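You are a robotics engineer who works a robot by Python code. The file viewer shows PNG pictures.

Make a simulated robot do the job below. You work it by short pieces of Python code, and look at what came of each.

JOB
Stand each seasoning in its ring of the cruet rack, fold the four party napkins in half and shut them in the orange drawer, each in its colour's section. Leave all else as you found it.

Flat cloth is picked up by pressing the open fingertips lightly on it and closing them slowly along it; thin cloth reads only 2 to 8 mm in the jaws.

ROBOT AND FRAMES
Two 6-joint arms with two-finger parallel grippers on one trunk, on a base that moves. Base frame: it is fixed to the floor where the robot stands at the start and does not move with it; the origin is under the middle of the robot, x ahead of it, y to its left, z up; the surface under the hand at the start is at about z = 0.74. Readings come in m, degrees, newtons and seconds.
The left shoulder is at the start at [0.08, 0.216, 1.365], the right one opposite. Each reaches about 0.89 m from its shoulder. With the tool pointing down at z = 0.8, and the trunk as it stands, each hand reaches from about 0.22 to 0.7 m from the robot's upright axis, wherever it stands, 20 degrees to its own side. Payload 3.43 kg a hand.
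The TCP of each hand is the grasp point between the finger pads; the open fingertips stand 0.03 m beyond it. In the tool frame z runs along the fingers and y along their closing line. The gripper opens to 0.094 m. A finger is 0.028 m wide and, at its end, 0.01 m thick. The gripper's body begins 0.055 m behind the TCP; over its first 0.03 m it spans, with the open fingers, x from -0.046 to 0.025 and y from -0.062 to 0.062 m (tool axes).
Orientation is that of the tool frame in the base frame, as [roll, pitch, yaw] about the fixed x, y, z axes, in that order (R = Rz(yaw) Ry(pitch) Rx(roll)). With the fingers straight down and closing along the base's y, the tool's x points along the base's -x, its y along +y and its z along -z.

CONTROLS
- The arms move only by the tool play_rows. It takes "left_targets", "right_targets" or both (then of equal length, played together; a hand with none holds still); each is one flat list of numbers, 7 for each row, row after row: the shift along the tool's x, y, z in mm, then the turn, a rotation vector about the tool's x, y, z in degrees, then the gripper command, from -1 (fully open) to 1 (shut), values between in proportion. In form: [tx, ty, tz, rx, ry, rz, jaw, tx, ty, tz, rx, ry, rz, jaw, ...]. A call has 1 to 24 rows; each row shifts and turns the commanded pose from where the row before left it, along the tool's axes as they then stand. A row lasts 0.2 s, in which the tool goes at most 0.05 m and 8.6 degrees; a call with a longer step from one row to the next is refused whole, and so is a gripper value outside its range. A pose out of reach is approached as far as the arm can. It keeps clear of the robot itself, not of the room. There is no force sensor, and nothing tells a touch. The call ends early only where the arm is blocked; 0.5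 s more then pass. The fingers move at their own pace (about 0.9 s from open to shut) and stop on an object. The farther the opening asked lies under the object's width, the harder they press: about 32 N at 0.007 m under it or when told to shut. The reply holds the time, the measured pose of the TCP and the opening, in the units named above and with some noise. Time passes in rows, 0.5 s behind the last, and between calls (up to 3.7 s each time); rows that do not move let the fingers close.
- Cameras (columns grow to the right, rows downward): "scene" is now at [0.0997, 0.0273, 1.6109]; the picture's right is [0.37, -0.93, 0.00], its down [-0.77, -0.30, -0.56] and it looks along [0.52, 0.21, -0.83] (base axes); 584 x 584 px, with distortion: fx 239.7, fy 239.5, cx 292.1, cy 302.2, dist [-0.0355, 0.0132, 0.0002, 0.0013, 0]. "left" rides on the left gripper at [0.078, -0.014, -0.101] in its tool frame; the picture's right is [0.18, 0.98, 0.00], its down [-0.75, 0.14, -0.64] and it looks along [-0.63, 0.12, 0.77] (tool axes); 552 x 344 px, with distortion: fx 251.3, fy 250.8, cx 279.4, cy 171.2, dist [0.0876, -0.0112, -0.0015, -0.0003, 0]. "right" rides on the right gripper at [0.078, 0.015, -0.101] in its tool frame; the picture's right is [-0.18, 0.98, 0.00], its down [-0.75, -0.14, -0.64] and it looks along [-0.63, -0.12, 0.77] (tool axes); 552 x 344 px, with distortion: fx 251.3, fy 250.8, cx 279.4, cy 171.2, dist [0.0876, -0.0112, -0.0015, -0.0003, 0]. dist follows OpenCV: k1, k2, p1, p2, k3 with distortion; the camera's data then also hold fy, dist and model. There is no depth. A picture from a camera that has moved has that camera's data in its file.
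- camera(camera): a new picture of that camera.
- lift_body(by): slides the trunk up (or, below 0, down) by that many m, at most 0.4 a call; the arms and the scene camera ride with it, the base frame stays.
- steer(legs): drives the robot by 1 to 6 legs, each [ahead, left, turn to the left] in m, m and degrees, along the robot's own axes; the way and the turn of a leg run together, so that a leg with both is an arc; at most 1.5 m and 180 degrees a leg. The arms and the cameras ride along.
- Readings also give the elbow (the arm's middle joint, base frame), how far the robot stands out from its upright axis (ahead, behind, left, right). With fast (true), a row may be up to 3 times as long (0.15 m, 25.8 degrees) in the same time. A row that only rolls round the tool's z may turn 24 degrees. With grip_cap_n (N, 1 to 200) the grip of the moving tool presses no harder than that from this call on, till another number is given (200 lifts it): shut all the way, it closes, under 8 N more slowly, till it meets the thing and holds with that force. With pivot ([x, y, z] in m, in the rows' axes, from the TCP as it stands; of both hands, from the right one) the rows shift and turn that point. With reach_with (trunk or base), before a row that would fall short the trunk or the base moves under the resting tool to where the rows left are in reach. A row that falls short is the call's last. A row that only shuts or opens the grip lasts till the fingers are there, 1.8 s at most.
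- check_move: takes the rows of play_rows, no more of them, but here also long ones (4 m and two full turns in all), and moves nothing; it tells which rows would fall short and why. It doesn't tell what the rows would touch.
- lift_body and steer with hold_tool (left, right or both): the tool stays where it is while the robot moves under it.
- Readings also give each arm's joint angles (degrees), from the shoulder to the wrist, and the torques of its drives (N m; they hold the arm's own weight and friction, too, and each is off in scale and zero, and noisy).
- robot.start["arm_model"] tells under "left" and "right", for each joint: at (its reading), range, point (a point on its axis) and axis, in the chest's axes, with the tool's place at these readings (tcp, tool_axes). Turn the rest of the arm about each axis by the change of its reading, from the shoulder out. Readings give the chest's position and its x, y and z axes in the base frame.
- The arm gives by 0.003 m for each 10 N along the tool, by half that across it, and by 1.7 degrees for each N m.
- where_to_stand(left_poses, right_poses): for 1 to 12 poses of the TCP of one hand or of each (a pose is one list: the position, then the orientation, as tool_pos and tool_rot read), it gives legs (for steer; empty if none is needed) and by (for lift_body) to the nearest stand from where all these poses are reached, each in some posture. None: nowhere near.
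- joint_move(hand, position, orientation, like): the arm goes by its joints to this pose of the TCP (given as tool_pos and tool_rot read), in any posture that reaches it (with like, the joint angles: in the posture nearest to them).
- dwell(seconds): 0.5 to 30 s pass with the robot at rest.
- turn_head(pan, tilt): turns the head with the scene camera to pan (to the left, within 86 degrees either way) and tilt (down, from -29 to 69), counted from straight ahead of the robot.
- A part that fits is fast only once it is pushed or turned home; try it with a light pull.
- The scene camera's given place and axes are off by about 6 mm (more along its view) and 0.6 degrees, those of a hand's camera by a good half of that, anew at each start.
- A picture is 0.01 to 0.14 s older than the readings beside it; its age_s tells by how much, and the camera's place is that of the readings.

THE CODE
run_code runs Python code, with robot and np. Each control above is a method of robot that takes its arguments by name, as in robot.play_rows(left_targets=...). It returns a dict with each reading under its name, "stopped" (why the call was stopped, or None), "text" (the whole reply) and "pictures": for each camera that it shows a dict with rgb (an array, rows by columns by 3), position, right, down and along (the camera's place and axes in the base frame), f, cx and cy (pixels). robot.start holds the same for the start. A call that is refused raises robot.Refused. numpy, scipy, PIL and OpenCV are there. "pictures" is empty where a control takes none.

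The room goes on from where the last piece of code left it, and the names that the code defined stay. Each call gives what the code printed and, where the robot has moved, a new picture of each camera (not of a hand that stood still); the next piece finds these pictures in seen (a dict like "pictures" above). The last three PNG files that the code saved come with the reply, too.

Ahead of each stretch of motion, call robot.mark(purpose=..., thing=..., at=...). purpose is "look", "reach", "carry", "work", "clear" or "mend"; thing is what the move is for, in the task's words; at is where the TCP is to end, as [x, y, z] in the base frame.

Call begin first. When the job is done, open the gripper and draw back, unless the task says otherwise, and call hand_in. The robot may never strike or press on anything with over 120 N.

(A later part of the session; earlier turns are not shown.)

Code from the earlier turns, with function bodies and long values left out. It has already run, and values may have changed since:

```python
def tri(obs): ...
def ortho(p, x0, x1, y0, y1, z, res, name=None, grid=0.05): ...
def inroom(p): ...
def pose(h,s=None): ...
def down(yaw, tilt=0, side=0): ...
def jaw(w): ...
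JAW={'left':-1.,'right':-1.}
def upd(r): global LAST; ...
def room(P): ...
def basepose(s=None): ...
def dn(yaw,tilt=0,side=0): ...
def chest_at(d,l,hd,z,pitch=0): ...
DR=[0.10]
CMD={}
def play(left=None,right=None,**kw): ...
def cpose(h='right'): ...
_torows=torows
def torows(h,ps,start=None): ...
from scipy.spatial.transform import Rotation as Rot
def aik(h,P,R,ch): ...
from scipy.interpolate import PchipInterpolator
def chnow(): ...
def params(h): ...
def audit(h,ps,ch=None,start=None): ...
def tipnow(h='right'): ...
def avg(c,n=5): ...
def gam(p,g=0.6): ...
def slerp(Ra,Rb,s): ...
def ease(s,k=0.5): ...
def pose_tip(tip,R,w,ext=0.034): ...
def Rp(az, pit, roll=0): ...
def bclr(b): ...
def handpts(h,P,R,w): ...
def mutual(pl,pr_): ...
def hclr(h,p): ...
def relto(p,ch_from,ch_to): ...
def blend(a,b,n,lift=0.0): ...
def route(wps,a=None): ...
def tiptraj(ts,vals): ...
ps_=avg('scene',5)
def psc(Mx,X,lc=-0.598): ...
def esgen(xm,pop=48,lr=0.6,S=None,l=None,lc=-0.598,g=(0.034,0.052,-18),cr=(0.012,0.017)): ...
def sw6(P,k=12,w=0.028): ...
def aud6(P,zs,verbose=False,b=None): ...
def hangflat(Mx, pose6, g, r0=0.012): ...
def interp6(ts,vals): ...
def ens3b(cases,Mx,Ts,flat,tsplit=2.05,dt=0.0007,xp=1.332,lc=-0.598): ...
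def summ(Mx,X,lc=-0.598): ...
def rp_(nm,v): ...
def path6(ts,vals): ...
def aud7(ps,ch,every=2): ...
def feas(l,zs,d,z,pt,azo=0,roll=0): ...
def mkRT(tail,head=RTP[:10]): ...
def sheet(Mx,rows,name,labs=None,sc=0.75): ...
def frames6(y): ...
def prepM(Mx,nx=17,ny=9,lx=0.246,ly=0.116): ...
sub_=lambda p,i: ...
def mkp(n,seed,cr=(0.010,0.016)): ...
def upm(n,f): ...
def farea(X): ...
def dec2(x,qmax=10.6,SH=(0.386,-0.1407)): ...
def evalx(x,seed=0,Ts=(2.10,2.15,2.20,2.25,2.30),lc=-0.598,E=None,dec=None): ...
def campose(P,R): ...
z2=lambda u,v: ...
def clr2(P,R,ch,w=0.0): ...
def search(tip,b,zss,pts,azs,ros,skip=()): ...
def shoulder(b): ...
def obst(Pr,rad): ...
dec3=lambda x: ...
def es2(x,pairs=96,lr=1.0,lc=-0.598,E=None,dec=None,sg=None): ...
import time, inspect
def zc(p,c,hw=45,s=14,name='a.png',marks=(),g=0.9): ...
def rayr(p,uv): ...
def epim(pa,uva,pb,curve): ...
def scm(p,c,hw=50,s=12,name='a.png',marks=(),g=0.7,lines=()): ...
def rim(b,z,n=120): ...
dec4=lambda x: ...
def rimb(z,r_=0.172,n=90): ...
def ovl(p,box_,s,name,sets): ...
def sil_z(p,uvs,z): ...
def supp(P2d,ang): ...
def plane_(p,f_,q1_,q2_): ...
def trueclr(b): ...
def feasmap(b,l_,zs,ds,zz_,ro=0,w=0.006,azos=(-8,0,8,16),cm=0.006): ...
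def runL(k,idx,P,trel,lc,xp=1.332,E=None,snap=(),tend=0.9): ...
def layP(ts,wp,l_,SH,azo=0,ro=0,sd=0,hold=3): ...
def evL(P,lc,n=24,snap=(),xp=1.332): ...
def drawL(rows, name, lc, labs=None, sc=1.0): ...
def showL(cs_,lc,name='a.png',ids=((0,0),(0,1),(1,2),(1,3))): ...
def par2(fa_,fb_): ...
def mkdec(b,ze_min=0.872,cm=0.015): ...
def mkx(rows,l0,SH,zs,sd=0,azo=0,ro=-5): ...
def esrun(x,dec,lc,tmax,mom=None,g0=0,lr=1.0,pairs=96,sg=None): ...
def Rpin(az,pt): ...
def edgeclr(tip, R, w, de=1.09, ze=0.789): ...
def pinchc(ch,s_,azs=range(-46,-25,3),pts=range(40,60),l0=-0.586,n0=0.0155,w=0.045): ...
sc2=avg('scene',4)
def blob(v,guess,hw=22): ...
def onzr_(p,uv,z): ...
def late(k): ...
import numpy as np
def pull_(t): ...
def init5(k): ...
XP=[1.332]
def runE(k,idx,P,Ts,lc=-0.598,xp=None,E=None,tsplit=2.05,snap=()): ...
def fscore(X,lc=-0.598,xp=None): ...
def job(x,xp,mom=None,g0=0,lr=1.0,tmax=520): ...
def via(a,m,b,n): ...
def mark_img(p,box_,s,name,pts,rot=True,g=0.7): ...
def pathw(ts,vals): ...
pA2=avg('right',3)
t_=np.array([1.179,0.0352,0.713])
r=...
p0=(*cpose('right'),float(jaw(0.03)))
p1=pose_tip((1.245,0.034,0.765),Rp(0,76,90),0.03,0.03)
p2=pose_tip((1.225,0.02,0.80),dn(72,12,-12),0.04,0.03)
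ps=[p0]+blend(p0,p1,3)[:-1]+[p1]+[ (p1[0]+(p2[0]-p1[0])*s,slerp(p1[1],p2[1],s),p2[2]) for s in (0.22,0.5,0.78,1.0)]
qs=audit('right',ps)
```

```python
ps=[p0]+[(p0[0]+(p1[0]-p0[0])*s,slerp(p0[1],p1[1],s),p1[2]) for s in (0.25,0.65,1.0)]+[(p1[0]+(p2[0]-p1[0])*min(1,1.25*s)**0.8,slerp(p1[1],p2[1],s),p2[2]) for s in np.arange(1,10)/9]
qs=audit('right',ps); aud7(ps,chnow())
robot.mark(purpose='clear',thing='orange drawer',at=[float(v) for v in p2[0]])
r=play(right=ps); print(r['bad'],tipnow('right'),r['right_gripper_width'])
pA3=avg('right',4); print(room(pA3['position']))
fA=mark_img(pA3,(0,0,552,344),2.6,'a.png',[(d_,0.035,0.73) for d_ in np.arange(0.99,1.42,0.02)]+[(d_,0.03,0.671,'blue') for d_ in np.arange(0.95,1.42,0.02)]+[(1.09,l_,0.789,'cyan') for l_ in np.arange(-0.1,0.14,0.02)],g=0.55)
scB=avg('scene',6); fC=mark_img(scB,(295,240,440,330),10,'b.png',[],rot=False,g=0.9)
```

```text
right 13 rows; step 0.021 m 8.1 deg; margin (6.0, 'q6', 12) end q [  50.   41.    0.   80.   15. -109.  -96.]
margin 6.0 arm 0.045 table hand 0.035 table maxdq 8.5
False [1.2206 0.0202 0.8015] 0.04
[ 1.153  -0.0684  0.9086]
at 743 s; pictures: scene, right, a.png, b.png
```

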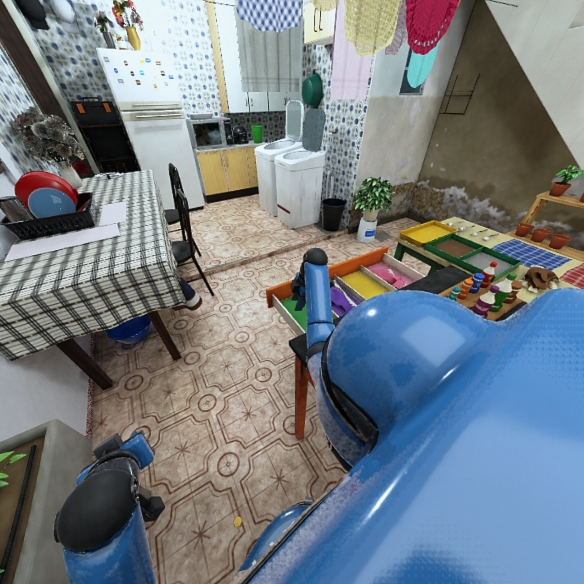

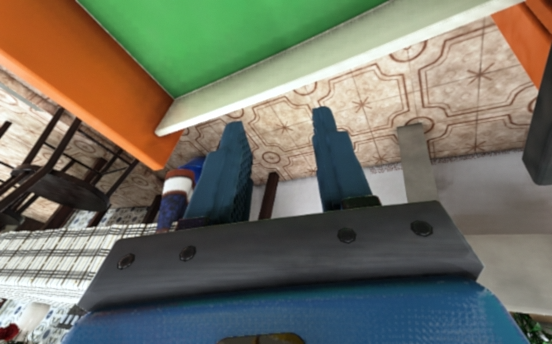

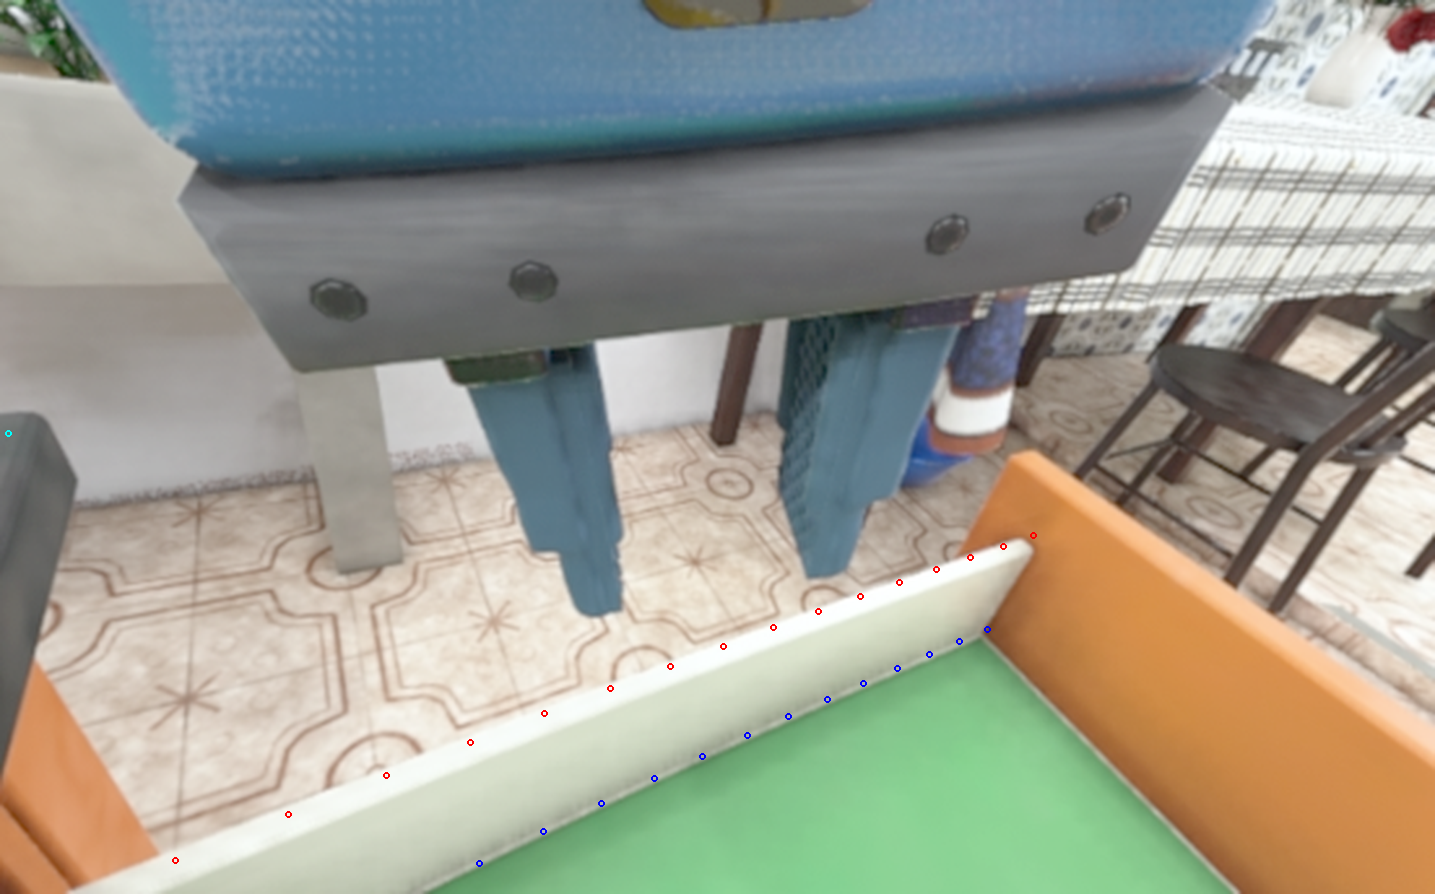

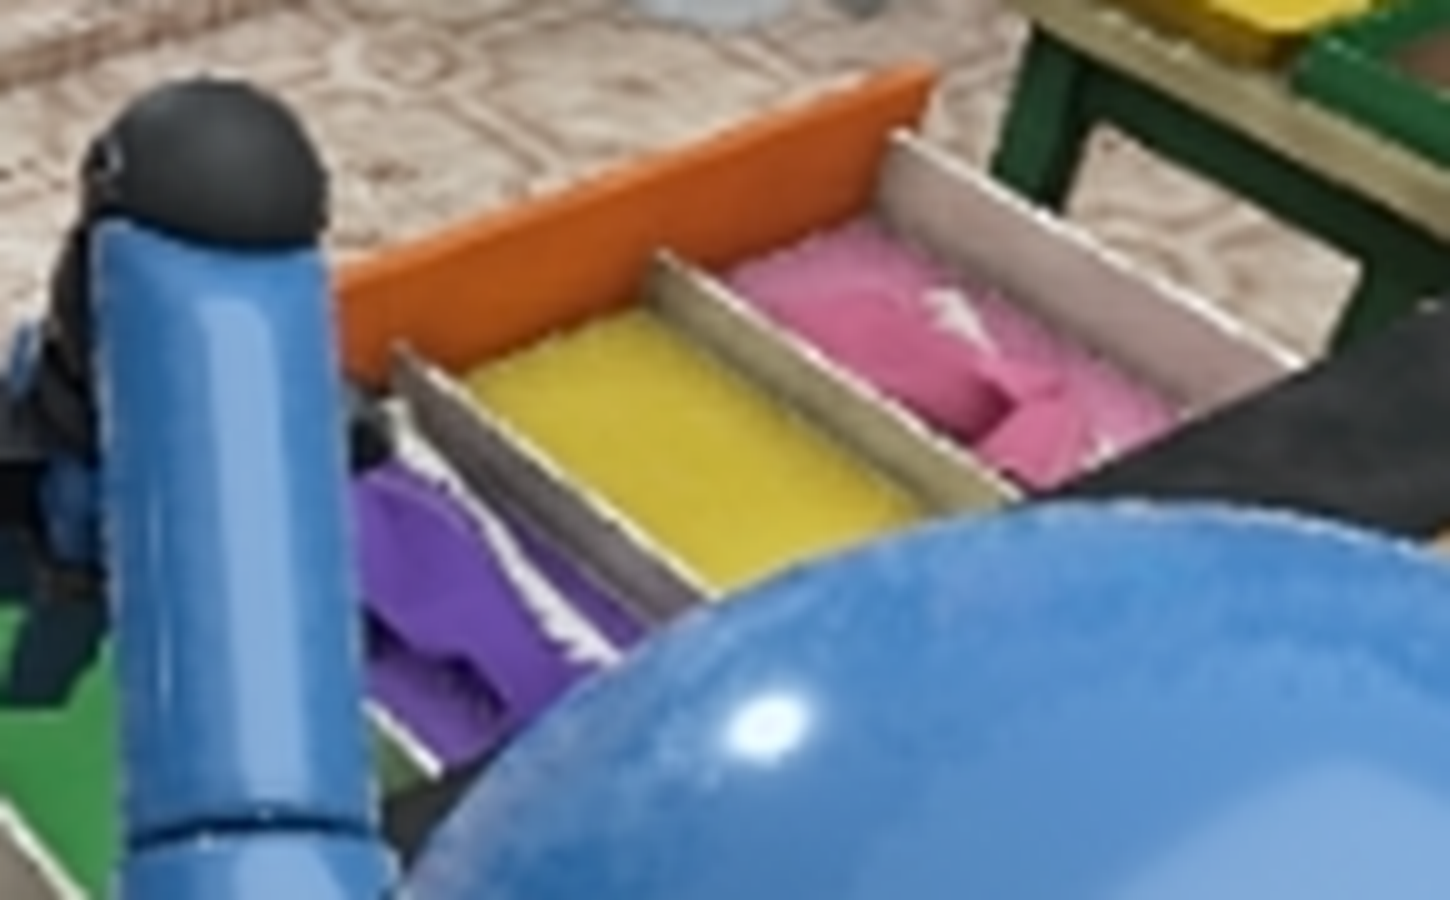

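```python
ortho(inroom(gam(sc2,0.8)),0.64,0.87,-0.2,0.15,0.793,0.00028,'a.png',0.02)
ortho(inroom(gam(ps_,0.8)),0.62,0.87,-0.46,0.15,0.793,0.00045,'b.png',0.05)
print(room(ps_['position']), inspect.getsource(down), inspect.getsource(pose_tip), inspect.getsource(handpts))
```

```text
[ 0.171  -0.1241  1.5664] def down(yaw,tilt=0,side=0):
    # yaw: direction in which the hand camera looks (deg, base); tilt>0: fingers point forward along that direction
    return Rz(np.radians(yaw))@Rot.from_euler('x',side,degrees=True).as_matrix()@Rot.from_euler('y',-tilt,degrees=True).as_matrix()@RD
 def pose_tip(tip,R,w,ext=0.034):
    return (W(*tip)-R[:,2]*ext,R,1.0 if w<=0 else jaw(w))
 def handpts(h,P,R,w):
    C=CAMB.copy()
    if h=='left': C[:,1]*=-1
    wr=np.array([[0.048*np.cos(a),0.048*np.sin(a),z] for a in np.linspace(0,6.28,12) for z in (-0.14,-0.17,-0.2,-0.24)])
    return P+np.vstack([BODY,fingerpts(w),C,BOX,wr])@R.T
at 743 s; pictures: a.png, b.png
```

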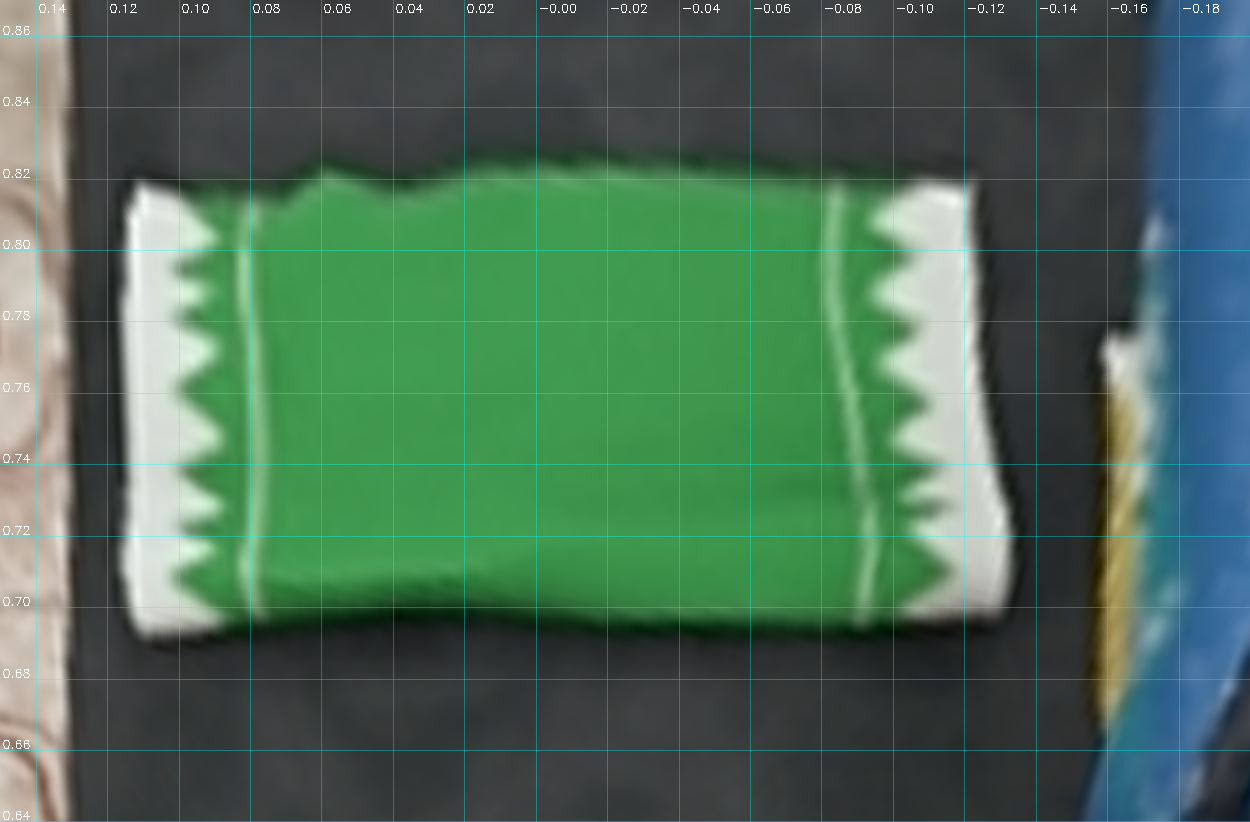

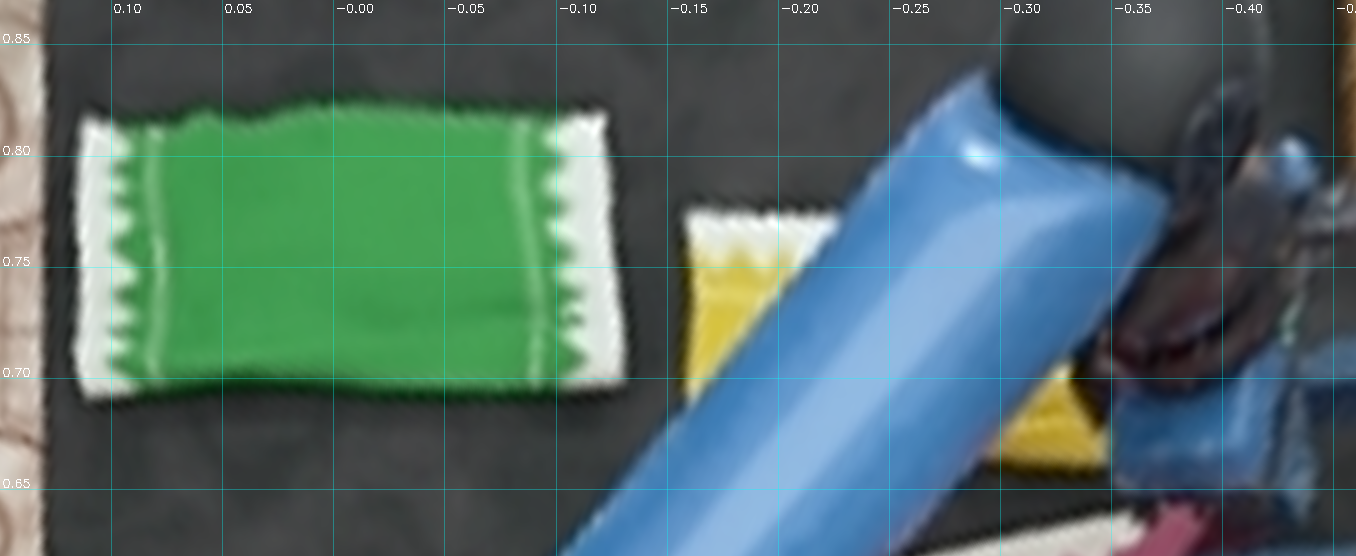

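```python
def mgn(h,tip,R,ch):
    p=pose_tip(tip,R,0.04,0.03); q,m=aik(h,p[0],p[1],ch); return '%5.1f q%d'%(m.min(),m.argmin()+1)
for Fb in ((0.148,0,-12),(0.15,0.02,-5),(0.16,0.04,5)):
  print(Fb,round(bclr(Fb),3))
  for zs in (1.25,1.28,1.31,1.34):
    ch=chest_at(*Fb,zs)
    print('  ',zs,'L pre',mgn('left',(0.715,-0.105,0.85),dn(90,-8,-3),ch),'pinch',mgn('left',(0.705,-0.105,0.789),dn(90,-3,-2),ch),'lift',mgn('left',(0.80,-0.105,0.882),dn(78,-30,-8),ch),'| R standby',mgn('right',(0.775,-0.205,0.872),dn(64,52,0),ch),'clamp65',mgn('right',(0.805,-0.095,0.843),dn(65,57,0),ch),'75',mgn('right',(0.805,-0.095,0.843),dn(75,57,0),ch))
```

```text
(0.148, 0, -12) 0.044
   1.25 L pre   1.8 q6 pinch   8.0 q6 lift  13.9 q6 | R standby  22.3 q6 clamp65  18.1 q4 75   5.7 q4
   1.28 L pre   6.3 q6 pinch  12.8 q6 lift  17.8 q6 | R standby  23.8 q4 clamp65  12.5 q4 75  -1.4 q4
   1.31 L pre  11.0 q6 pinch  17.9 q6 lift  21.8 q4 | R standby  18.9 q4 clamp65   5.7 q4 75 -11.0 q4
   1.34 L pre  15.8 q6 pinch  20.5 q4 lift  17.4 q4 | R standby  13.1 q4 clamp65  -2.9 q4 75 -33.3 q4
(0.15, 0.02, -5) 0.047
   1.25 L pre   6.3 q6 pinch  12.5 q6 lift  17.7 q4 | R standby  18.2 q6 clamp65  26.2 q4 75  15.6 q4
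   1.28 L pre  10.8 q6 pinch  17.5 q6 lift  14.3 q4 | R standby  21.2 q6 clamp65  21.2 q4 75   9.8 q4
   1.31 L pre  15.4 q6 pinch  13.7 q4 lift  10.1 q4 | R standby  24.4 q6 clamp65  15.2 q4 75   2.7 q4
   1.34 L pre  20.3 q6 pinch   7.6 q4 lift   4.9 q4 | R standby  19.7 q4 clamp65   8.2 q4 75  -6.7 q4
(0.16, 0.04, 5) 0.053
   1.25 L pre  12.5 q6 pinch   7.8 q4 lift   1.6 q4 | R standby  12.1 q6 clamp65  26.5 q6 75  19.8 q6
   1.28 L pre  14.7 q4 pinch   2.3 q4 lift  -3.1 q4 | R standby  15.0 q6 clamp65  29.4 q6 75  22.6 q6
   1.31 L pre  10.5 q4 pinch  -4.8 q4 lift  -9.4 q4 | R standby  18.1 q6 clamp65  27.1 q4 75  17.4 q4
   1.34 L pre   5.3 q4 pinch -14.9 q4 lift -19.2 q4 | R standby  21.3 q6 clamp65  21.1 q4 75  10.5 q4
at 743 s; pictures: none, as the robot has not moved
```

```python
GS=(0.15,0.02,-5.); ZG=1.27; chG=chest_at(*GS,ZG); chA=chest_at(*basepose(),ZG)
Lpre=pose_tip((0.705,-0.10,0.862),dn(90,-12,-3),0.056,0.03); Lpin=pose_tip((0.705,-0.105,0.789),dn(90,-3,-2),0.05,0.03)
for sb in ((0.775,-0.205,0.872),(0.765,-0.225,0.872),(0.76,-0.24,0.875)):
    Rpre=pose_tip(sb,dn(64,52,0),0.076,0.03); print(sb,round(mutual(Lpre,Rpre),3),round(mutual(Lpin,Rpre),3),hclr('right',Rpre),mgn('right',sb,dn(64,52,0),chG))
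print(mgn('left',(0.705,-0.10,0.862),dn(90,-12,-3),chG))
WPG=[(0.35,0.485,22),(0.195,0.39,22),(0.105,0.215,12),(0.115,0.08,0),GS]
a_=basepose()
for b_ in WPG: route([b_],a_); a_=b_
```

```text
(0.775, -0.205, 0.872) 0.048 0.011 (0.071, 'table')  20.2 q6
(0.765, -0.225, 0.872) 0.066 0.022 (0.071, 'table')  18.1 q6
(0.76, -0.24, 0.875) 0.08 0.028 (0.074, 'table')  16.6 q6
  7.7 q6
{'stool1': 0.152, 'legN': 0.071, 'legN2': 0.065, 'tub1': 0.106, 'tub2': 0.153, 'nut': 0.082, 'legN3': 0.111} nut centre 0.357
{'stool1': 0.089, 'legN': 0.061, 'legN2': 0.082, 'tub1': 0.156, 'legN3': 0.096} nut centre 0.496
{'stool1': 0.089, 'legN': 0.055, 'legN2': 0.091, 'legN3': 0.074} nut centre 0.662
{'stool1': 0.161, 'legN': 0.109, 'legN2': 0.149, 'red': 0.112, 'legN3': 0.108, 'red2': 0.138, 'red3': 0.151} nut centre 0.799
{'legN': 0.08, 'legN2': 0.12, 'red': 0.047, 'legN3': 0.083, 'red2': 0.077, 'red3': 0.083} nut centre 0.851
at 743 s; pictures: none, as the robot has not moved
```

```python
Rpre=pose_tip((0.765,-0.225,0.872),dn(64,52,0),0.076,0.03)
robot.mark(purpose='reach',thing='green napkin',at=[float(v) for v in Lpre[0]])
r=robot.lift_body(by=ZG-chnow()[0][2]); CMD.clear(); upd(r); print(r['stopped'],r['chest position'])
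chn=chnow(); La=relto(Lpre,chG,chn); Ra=relto(Rpre,chG,chn)
psR=blend((*pose('right'),JAW['right']),Ra,20,lift=0.02); psL=blend((*pose('left'),JAW['left']),La,20,lift=0.0)
qr=audit('right',psR); ql=audit('left',psL); print(np.round(qr[::4]),np.round(ql[::4]),min(mutual(a,b) for a,b in zip(psL,psR)),min(hclr('right',p) for p in psR))
```

```text
None [0.2308, 0.6378, 1.2702]
right 20 rows; step 0.028 m 3.0 deg; margin (-1.6, 'q6', 7) end q [ 17.  26.   0.  80.  52. -97. -74.]
left 20 rows; step 0.011 m 7.1 deg; margin (1.4, 'q6', 11) end q [ -27.   32.    0.   84.    9. -107.  125.]
[[  50.   40.    0.   82.   16. -111.  -95.]
 [  45.   36.    0.   87.   23. -115.  -89.]
 [  38.   32.    0.   91.   33. -116.  -80.]
 [  29.   28.    0.   90.   42. -111.  -74.]
 [  21.   26.    0.   85.   49. -102.  -73.]] [[ -39.    8.    0.  136.  -20. -103.   20.]
 [ -39.   13.    0.  128.  -21. -108.   39.]
 [ -37.   20.    0.  115.  -16. -112.   65.]
 [ -33.   26.    0.  102.   -7. -113.   92.]
 [ -29.   30.    0.   90.    4. -110.  115.]] 0.0658021724528242 (0.132, 'table')
at 745 s; pictures: scene, right, left
```

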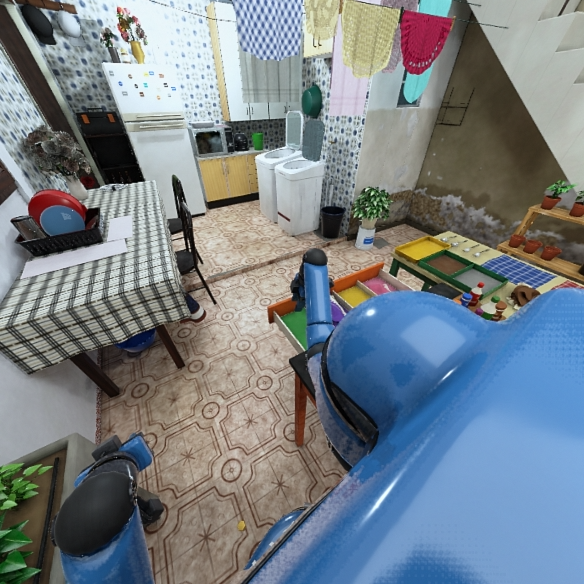

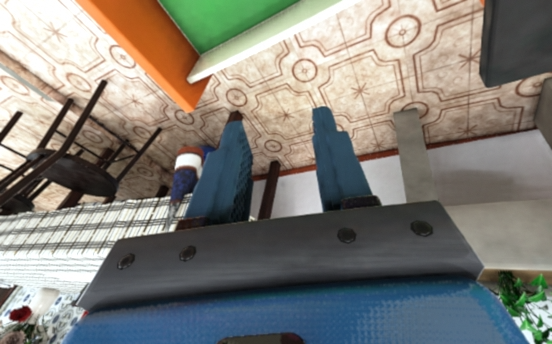

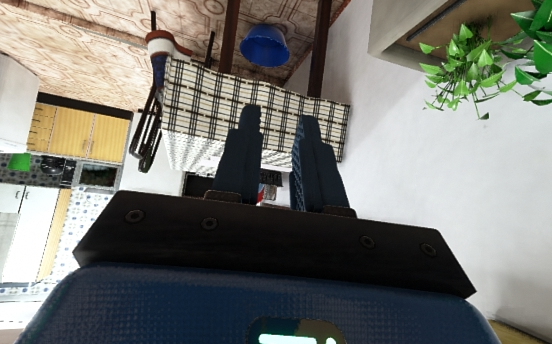

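```python
psR=blend((*pose('right'),JAW['right']),Ra,18,lift=-0.025); psL=blend((*pose('left'),JAW['left']),La,18,lift=-0.02)
qr=audit('right',psR); ql=audit('left',psL); print(min(mutual(a,b) for a,b in zip(psL,psR)),min(hclr('right',p) for p in psR))
assert np.abs(qr[:,5]).max()<114 and np.abs(ql[:,5]).max()<114
r=play(left=psL,right=psR,grip_cap_n=200); print(r['bad'],tipnow('right'),tipnow('left'),r['chest position'],r['stands out'])
if not r['bad']:
    r=robot.steer(legs=route(WPG)); CMD.clear(); upd(r); print(r['stopped'],basepose(),tipnow('right'),tipnow('left'),r['t'])
    r=robot.turn_head(pan=-5,tilt=55); upd(r)
```

```text
right 18 rows; step 0.031 m 3.3 deg; margin (3.1, 'q6', 4) end q [ 17.  26.   0.  80.  52. -97. -74.]
left 18 rows; step 0.013 m 7.9 deg; margin (4.2, 'q6', 11) end q [ -27.   32.    0.   84.    9. -107.  125.]
0.0658021724528242 (0.106, 'table')
False [1.1776 0.4878 0.8555] [1.0659 0.5728 0.8532] [0.2308, 0.6379, 1.2702] [0.695, 0.392, 0.365, 0.45]
{'stool1': 0.089, 'legN': 0.055, 'legN2': 0.065, 'tub1': 0.106, 'tub2': 0.153, 'red': 0.047, 'nut': 0.082, 'legN3': 0.074, 'red2': 0.077, 'red3': 0.083} nut centre 0.357
None [ 0.1533  0.0269 -4.9   ] [ 0.7793 -0.2417  0.858 ] [ 0.7166 -0.1134  0.8562] 755.6
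at 757 s; pictures: scene, right, left
```

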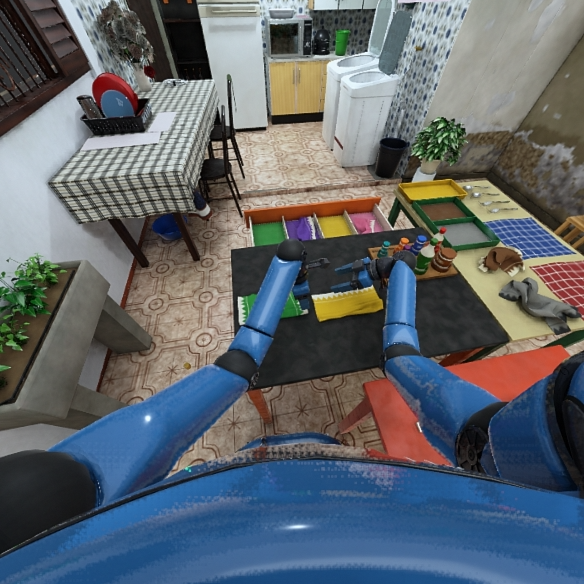

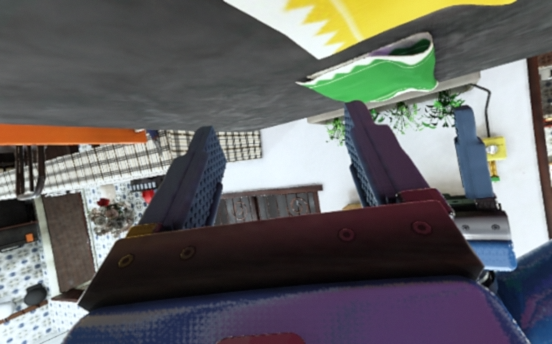

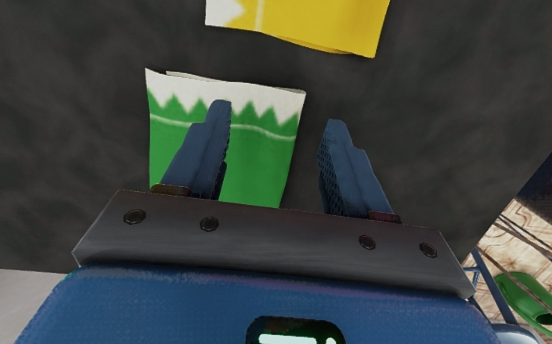

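```python
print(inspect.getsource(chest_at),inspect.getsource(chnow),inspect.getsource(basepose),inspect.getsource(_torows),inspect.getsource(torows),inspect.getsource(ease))
print(room(La[0]+0.03*La[1][:,2]),room(Ra[0]+0.03*Ra[1][:,2]),room(psR[-1][0]+0.03*psR[-1][1][:,2]))
print(chnow(),chest_at(*basepose(),1.27))
for h,p in (('left',Lpre),('right',Rpre)): print(h,np.round(Rot.from_matrix(pose(h)[1]@p[1].T).as_rotvec(degrees=True),2),params(h) if False else '')
print(r['text'][:900])
```

```text
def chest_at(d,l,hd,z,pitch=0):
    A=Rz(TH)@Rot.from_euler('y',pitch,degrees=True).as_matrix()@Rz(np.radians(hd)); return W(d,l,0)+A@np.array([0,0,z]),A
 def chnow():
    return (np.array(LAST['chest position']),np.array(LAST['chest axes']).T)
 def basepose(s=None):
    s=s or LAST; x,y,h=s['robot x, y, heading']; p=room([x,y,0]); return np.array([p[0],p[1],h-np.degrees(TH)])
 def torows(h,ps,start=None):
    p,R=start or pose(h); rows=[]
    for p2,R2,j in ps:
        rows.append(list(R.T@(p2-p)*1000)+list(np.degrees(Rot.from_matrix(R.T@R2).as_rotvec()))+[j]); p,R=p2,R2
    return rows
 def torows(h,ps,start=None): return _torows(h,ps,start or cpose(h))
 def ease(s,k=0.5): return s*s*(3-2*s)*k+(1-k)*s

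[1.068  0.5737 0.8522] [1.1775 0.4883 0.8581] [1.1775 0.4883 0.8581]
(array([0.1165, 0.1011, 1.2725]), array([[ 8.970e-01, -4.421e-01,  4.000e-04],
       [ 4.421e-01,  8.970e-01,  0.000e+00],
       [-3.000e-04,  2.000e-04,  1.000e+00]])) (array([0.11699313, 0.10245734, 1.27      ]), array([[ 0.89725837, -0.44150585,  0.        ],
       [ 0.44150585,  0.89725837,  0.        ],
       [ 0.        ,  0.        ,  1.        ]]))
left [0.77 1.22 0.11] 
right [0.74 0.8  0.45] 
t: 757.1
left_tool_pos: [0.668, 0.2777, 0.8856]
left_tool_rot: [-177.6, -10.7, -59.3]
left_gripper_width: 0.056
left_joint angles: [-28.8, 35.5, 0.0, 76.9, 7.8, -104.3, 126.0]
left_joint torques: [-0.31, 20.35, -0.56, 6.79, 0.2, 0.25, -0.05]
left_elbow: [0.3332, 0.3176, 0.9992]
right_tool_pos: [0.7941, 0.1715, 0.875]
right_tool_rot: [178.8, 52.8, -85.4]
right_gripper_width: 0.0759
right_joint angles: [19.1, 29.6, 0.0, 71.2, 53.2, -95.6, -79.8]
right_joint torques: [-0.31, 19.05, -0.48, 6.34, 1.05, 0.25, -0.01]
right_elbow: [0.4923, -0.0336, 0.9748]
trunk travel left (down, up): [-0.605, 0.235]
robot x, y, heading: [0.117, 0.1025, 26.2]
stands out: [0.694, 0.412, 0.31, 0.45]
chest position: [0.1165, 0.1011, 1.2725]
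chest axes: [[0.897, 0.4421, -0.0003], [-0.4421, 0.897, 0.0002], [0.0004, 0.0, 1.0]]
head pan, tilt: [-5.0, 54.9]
at 757 s; pictures: none, as the robot has not moved
```

```python
pl=avg('left',4); pr=avg('right',4); print(room(pl['position']),room(pr['position']))
fL=mark_img(pl,(225,215,425,315),7,'a.png',[],g=0.8); fR=mark_img(pr,(100,228,275,328),8,'b.png',[],g=0.8)
```

```text
[ 0.7228 -0.1684  1.001 ] [ 0.698  -0.3757  0.874 ]
at 757 s; pictures: a.png, b.png
```

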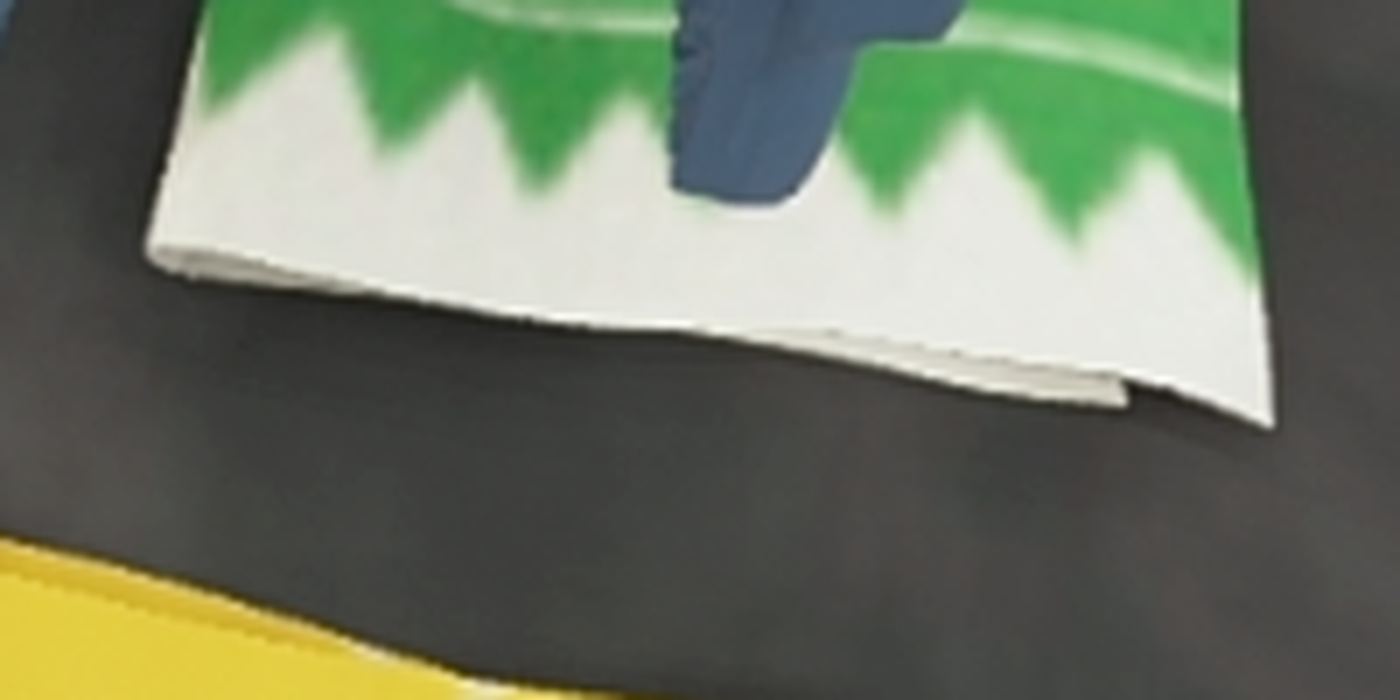

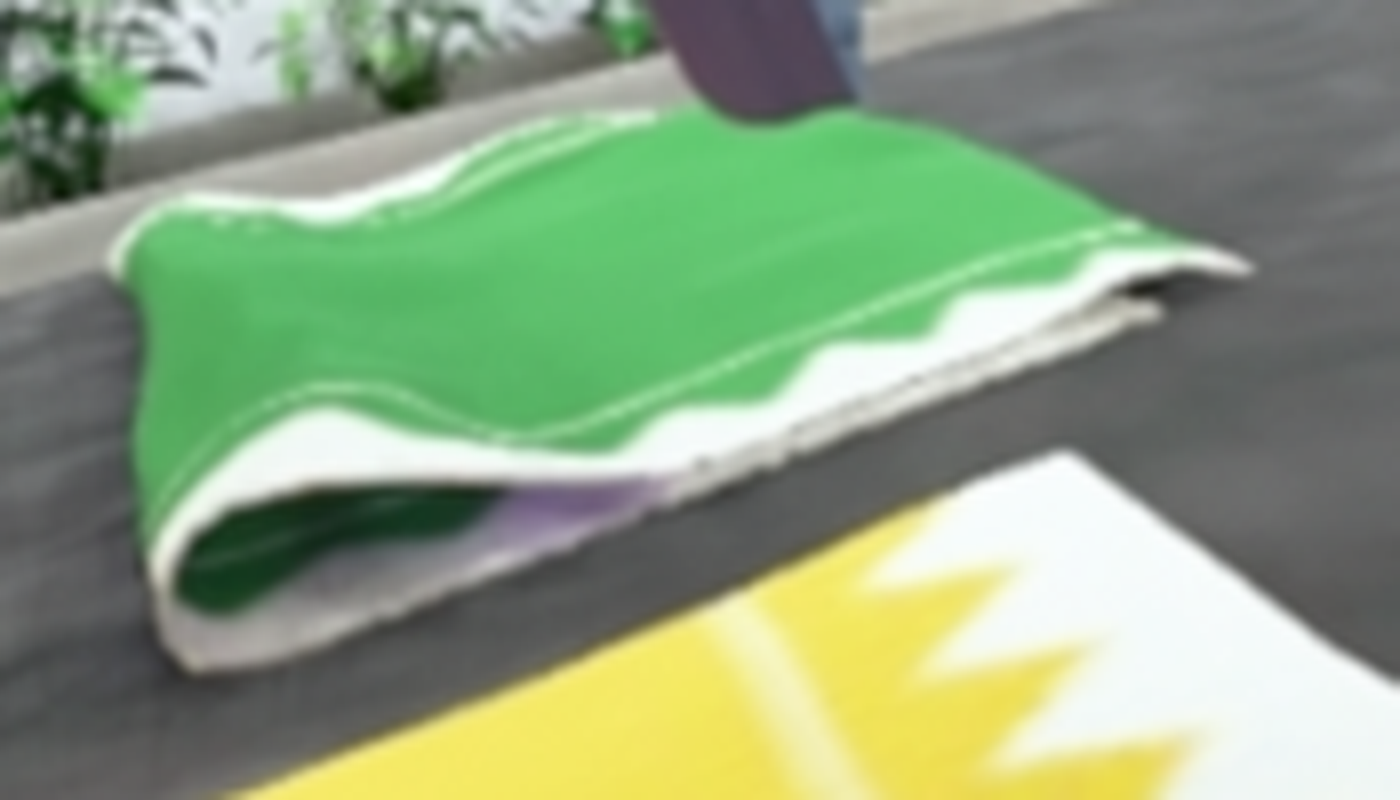

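```python
X,e=tri([(pl,*fL(1275,428)),(pr,*fR(1250,270))]); print('top corner',room(X),e)
X,e=tri([(pl,*fL(1128,405)),(pr,*fR(1162,313))]); print('bottom corner',room(X),e)
X,e=tri([(pl,*fL(148,255)),(pr,*fR(160,600))]); print('nose',room(X),e)
def onl(p,uv,l_):
    o_,d_=rayr(p,uv); return o_+d_*(l_-o_[1])/d_[1]
top_=[(165,590),(190,535),(250,503),(330,487),(450,480),(580,478),(690,478),(900,385),(1100,295),(1170,265),(1250,270)]; bot_=[(165,590),(165,635),(195,668),(270,660),(450,595),(690,495),(900,418),(1162,313)]
for nm_,c_ in (('top',top_),('bot',bot_)):
    P_=np.array([onl(pr,fR(*q),-0.1245) for q in c_]); print(nm_,np.round(P_[:,[0,2]],4).tolist(),'len',np.linalg.norm(np.diff(P_,axis=0),axis=1).sum())
for q in ((148,255),(380,290),(690,330),(1128,380),(1275,428)): print(np.round(onzr_(pl,fL(*q),0.797),4))
```

```text
top corner [ 0.8197 -0.1235  0.7916] [array([-0.1, -0. ]), array([ 0., -0.])]
bottom corner [ 0.8055 -0.1243  0.7904] [array([-0.6, -0.3]), array([ 0.3, -0.2])]
nose [ 0.6971 -0.1316  0.8012] [array([0.1, 0. ]), array([-0.1,  0. ])]
top [[0.6975, 0.7999], [0.6999, 0.8041], [0.7051, 0.8052], [0.712, 0.8041], [0.7228, 0.8006], [0.7351, 0.796], [0.7463, 0.7918], [0.771, 0.7934], [0.7977, 0.7955], [0.8079, 0.7961], [0.8193, 0.7919]] len 0.12748987184999788
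bot [[0.6975, 0.7999], [0.6971, 0.7957], [0.6993, 0.7916], [0.7054, 0.7897], [0.7216, 0.7892], [0.7461, 0.79], [0.7705, 0.7897], [0.8058, 0.7906]] len 0.11564335267443045
[ 0.6966 -0.1308  0.797 ]
[ 0.7227 -0.1297  0.797 ]
[ 0.7567 -0.1274  0.797 ]
[ 0.8026 -0.123   0.797 ]
[ 0.8171 -0.1247  0.797 ]
at 757 s; pictures: none, as the robot has not moved
```

```python
tl_=tipnow('left')
psL=tiptraj([0,3,6],[(*tl_,90,-11,-3,0.056),(0.711,-0.109,0.815,90,-5,-2,0.052),(0.708,-0.109,0.7892,90,-2.5,-2,0.052)])
Rpre=pose_tip((0.768,-0.228,0.870),dn(66,52,0),0.076,0.03); psR=blend((*cpose('right'),Rpre[2]),Rpre,6)
audit('left',psL); audit('right',psR); print(min(mutual(a,b) for a,b in zip(psL,psR)))
robot.mark(purpose='reach',thing='green napkin',at=[float(v) for v in psL[-1][0]])
r=play(left=psL,right=psR); print(r['bad'],tipnow('left'),tipnow('right'),r['left_gripper_width'],r['left_joint torques'])
pr=avg('right',3); pl=avg('left',3); fR=mark_img(pr,(60,190,275,328),6.5,'b.png',[],g=0.8); fL=mark_img(pl,(130,130,450,344),4.3,'a.png',[],g=0.8)
```

```text
left 6 rows; step 0.016 m 2.2 deg; margin (11.9, 'q6', 0) end q [-32.  36.   0.  65.   1. -98. 127.]
right 6 rows; step 0.004 m 0.4 deg; margin (17.0, 'q6', 5) end q [ 18.  28.   0.  76.  53. -98. -78.]
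0.021862124659569132
False [ 0.7082 -0.1109  0.792 ] [ 0.7662 -0.2281  0.8708] 0.052 [-0.77, 17.09, -0.52, 4.69, 0.29, 0.12, -0.06]
at 759 s; pictures: scene, right, left, b.png, a.png
```

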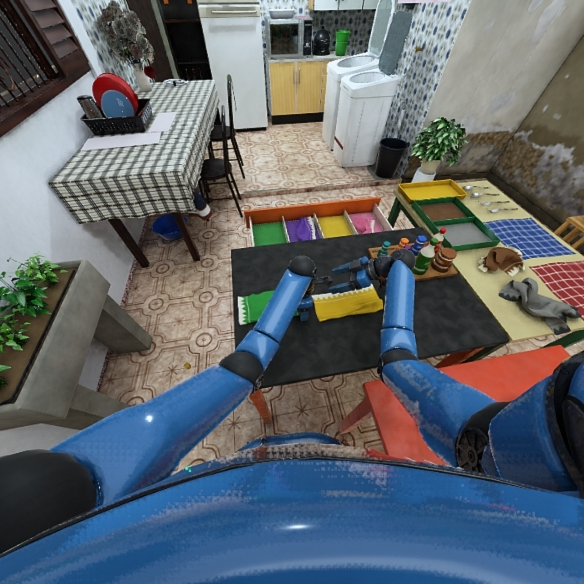

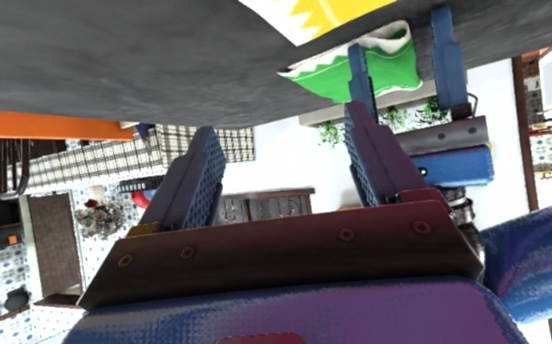

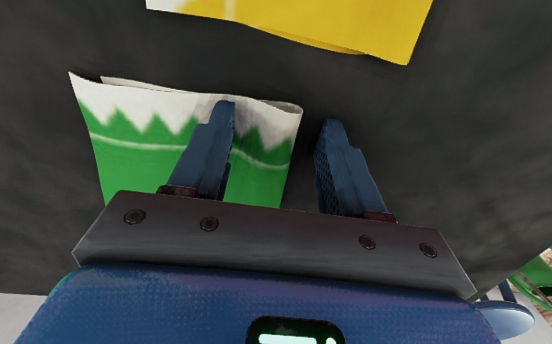

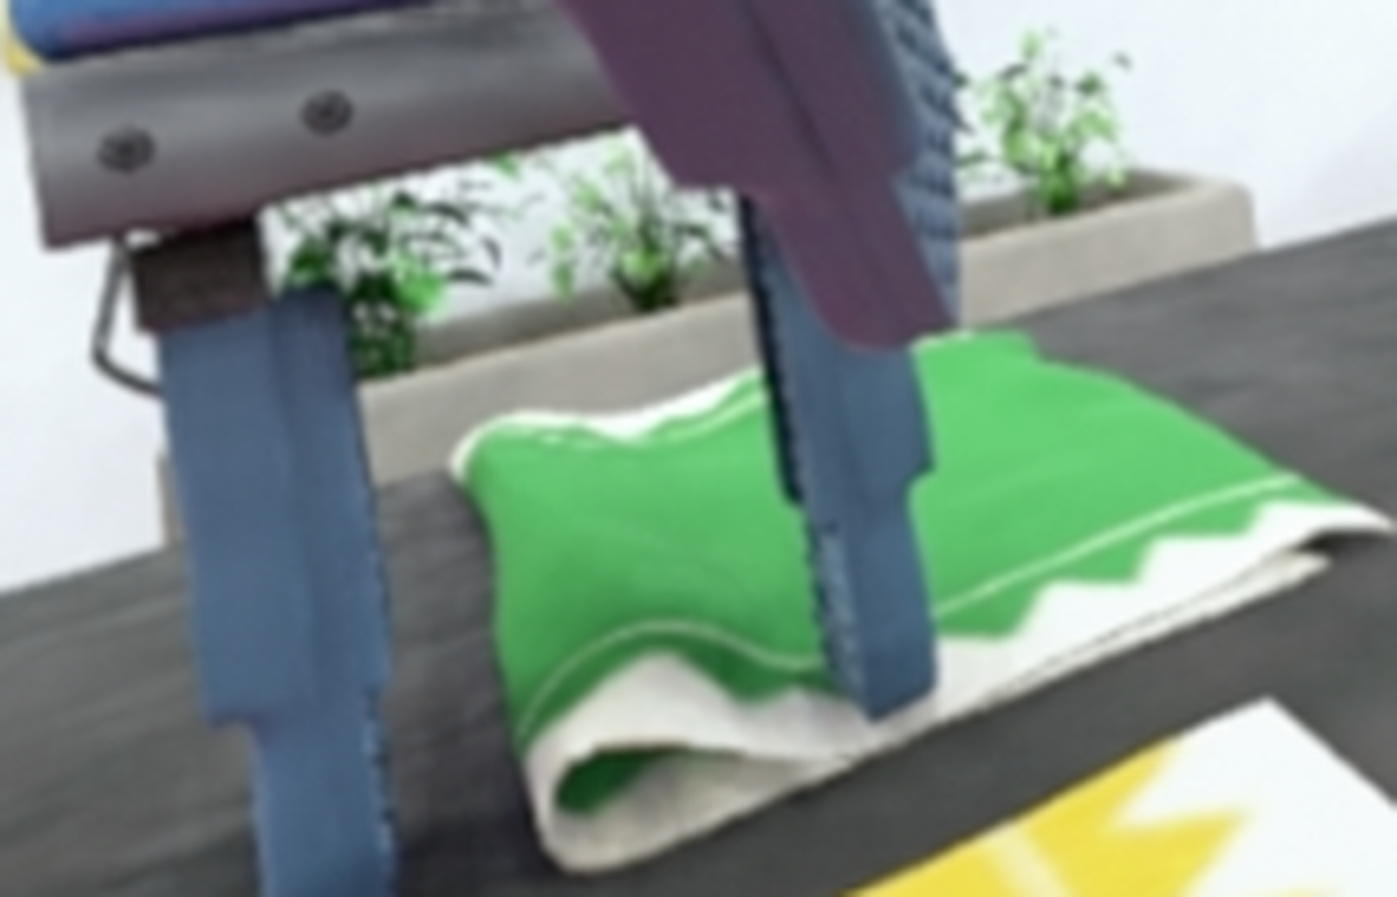

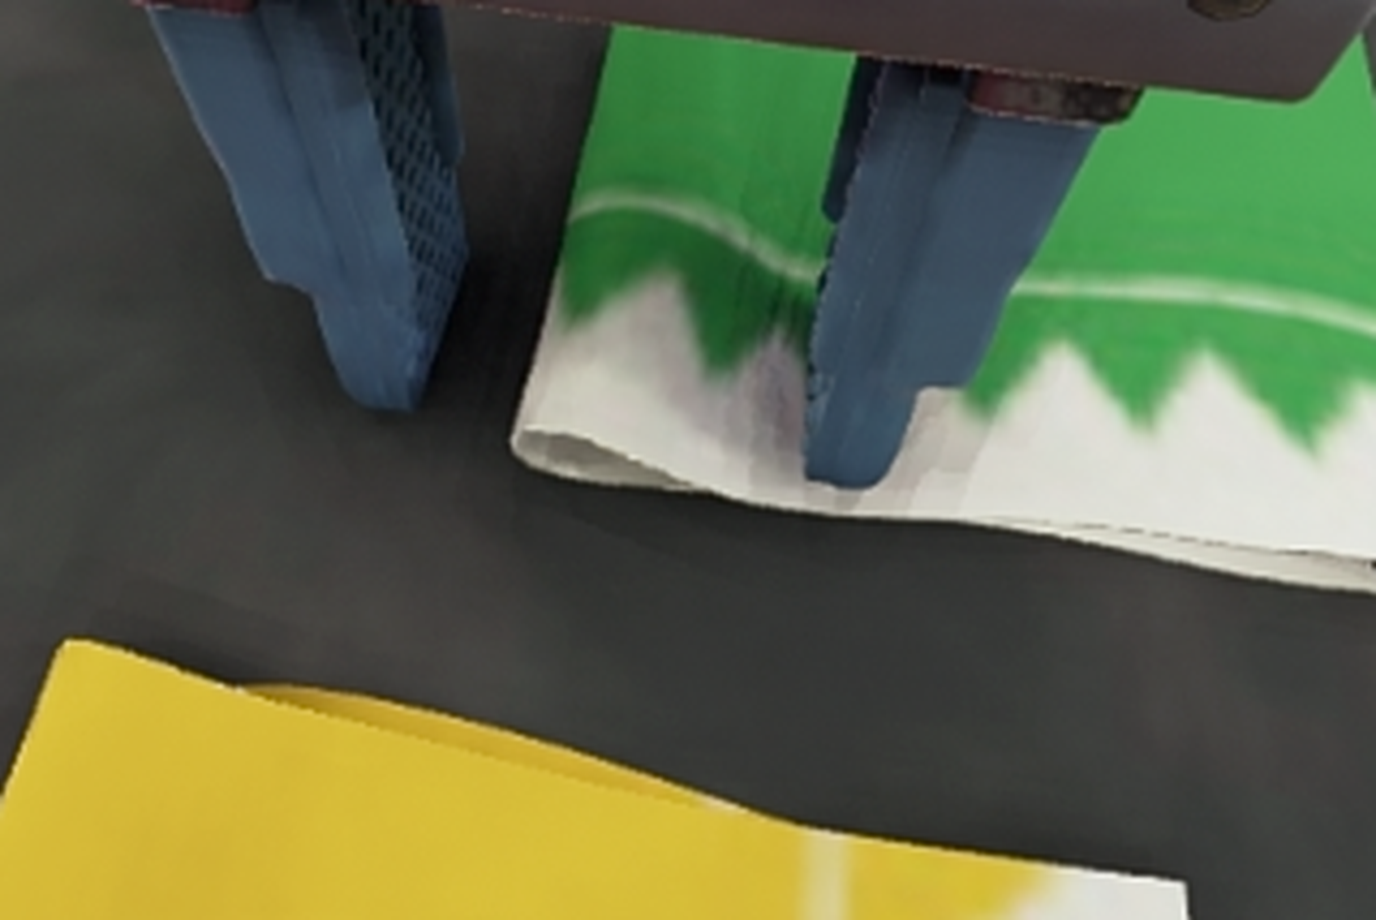

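```python
ws=np.linspace(0.052,0.004,13)[1:]; far_=0.734-0.0155*np.minimum(1,np.arange(1,13)/5)
psL=[pose_tip((f_-w_/2,-0.109,0.7893),dn(90,-2.5,-2),w_,0.03) for f_,w_ in zip(far_,ws)]; psL+=[(psL[-1][0],psL[-1][1],1.0)]
robot.mark(purpose='reach',thing='green napkin',at=[float(v) for v in psL[-1][0]])
r=play(left=psL); print(r['bad'],tipnow('left'),r['left_gripper_width'],r['left_joint torques'])
pr=avg('right',3); pl=avg('left',3); fR=mark_img(pr,(80,200,295,338),6.5,'b.png',[],g=0.8); fL=mark_img(pl,(180,130,500,344),4.3,'a.png',[],g=0.8)
```

```text
False [ 0.7141 -0.111   0.7925] 0.0122 [1.24, 18.1, -0.42, 5.72, -0.42, 1.14, -0.1]
at 762 s; pictures: scene, left, b.png, a.png
```

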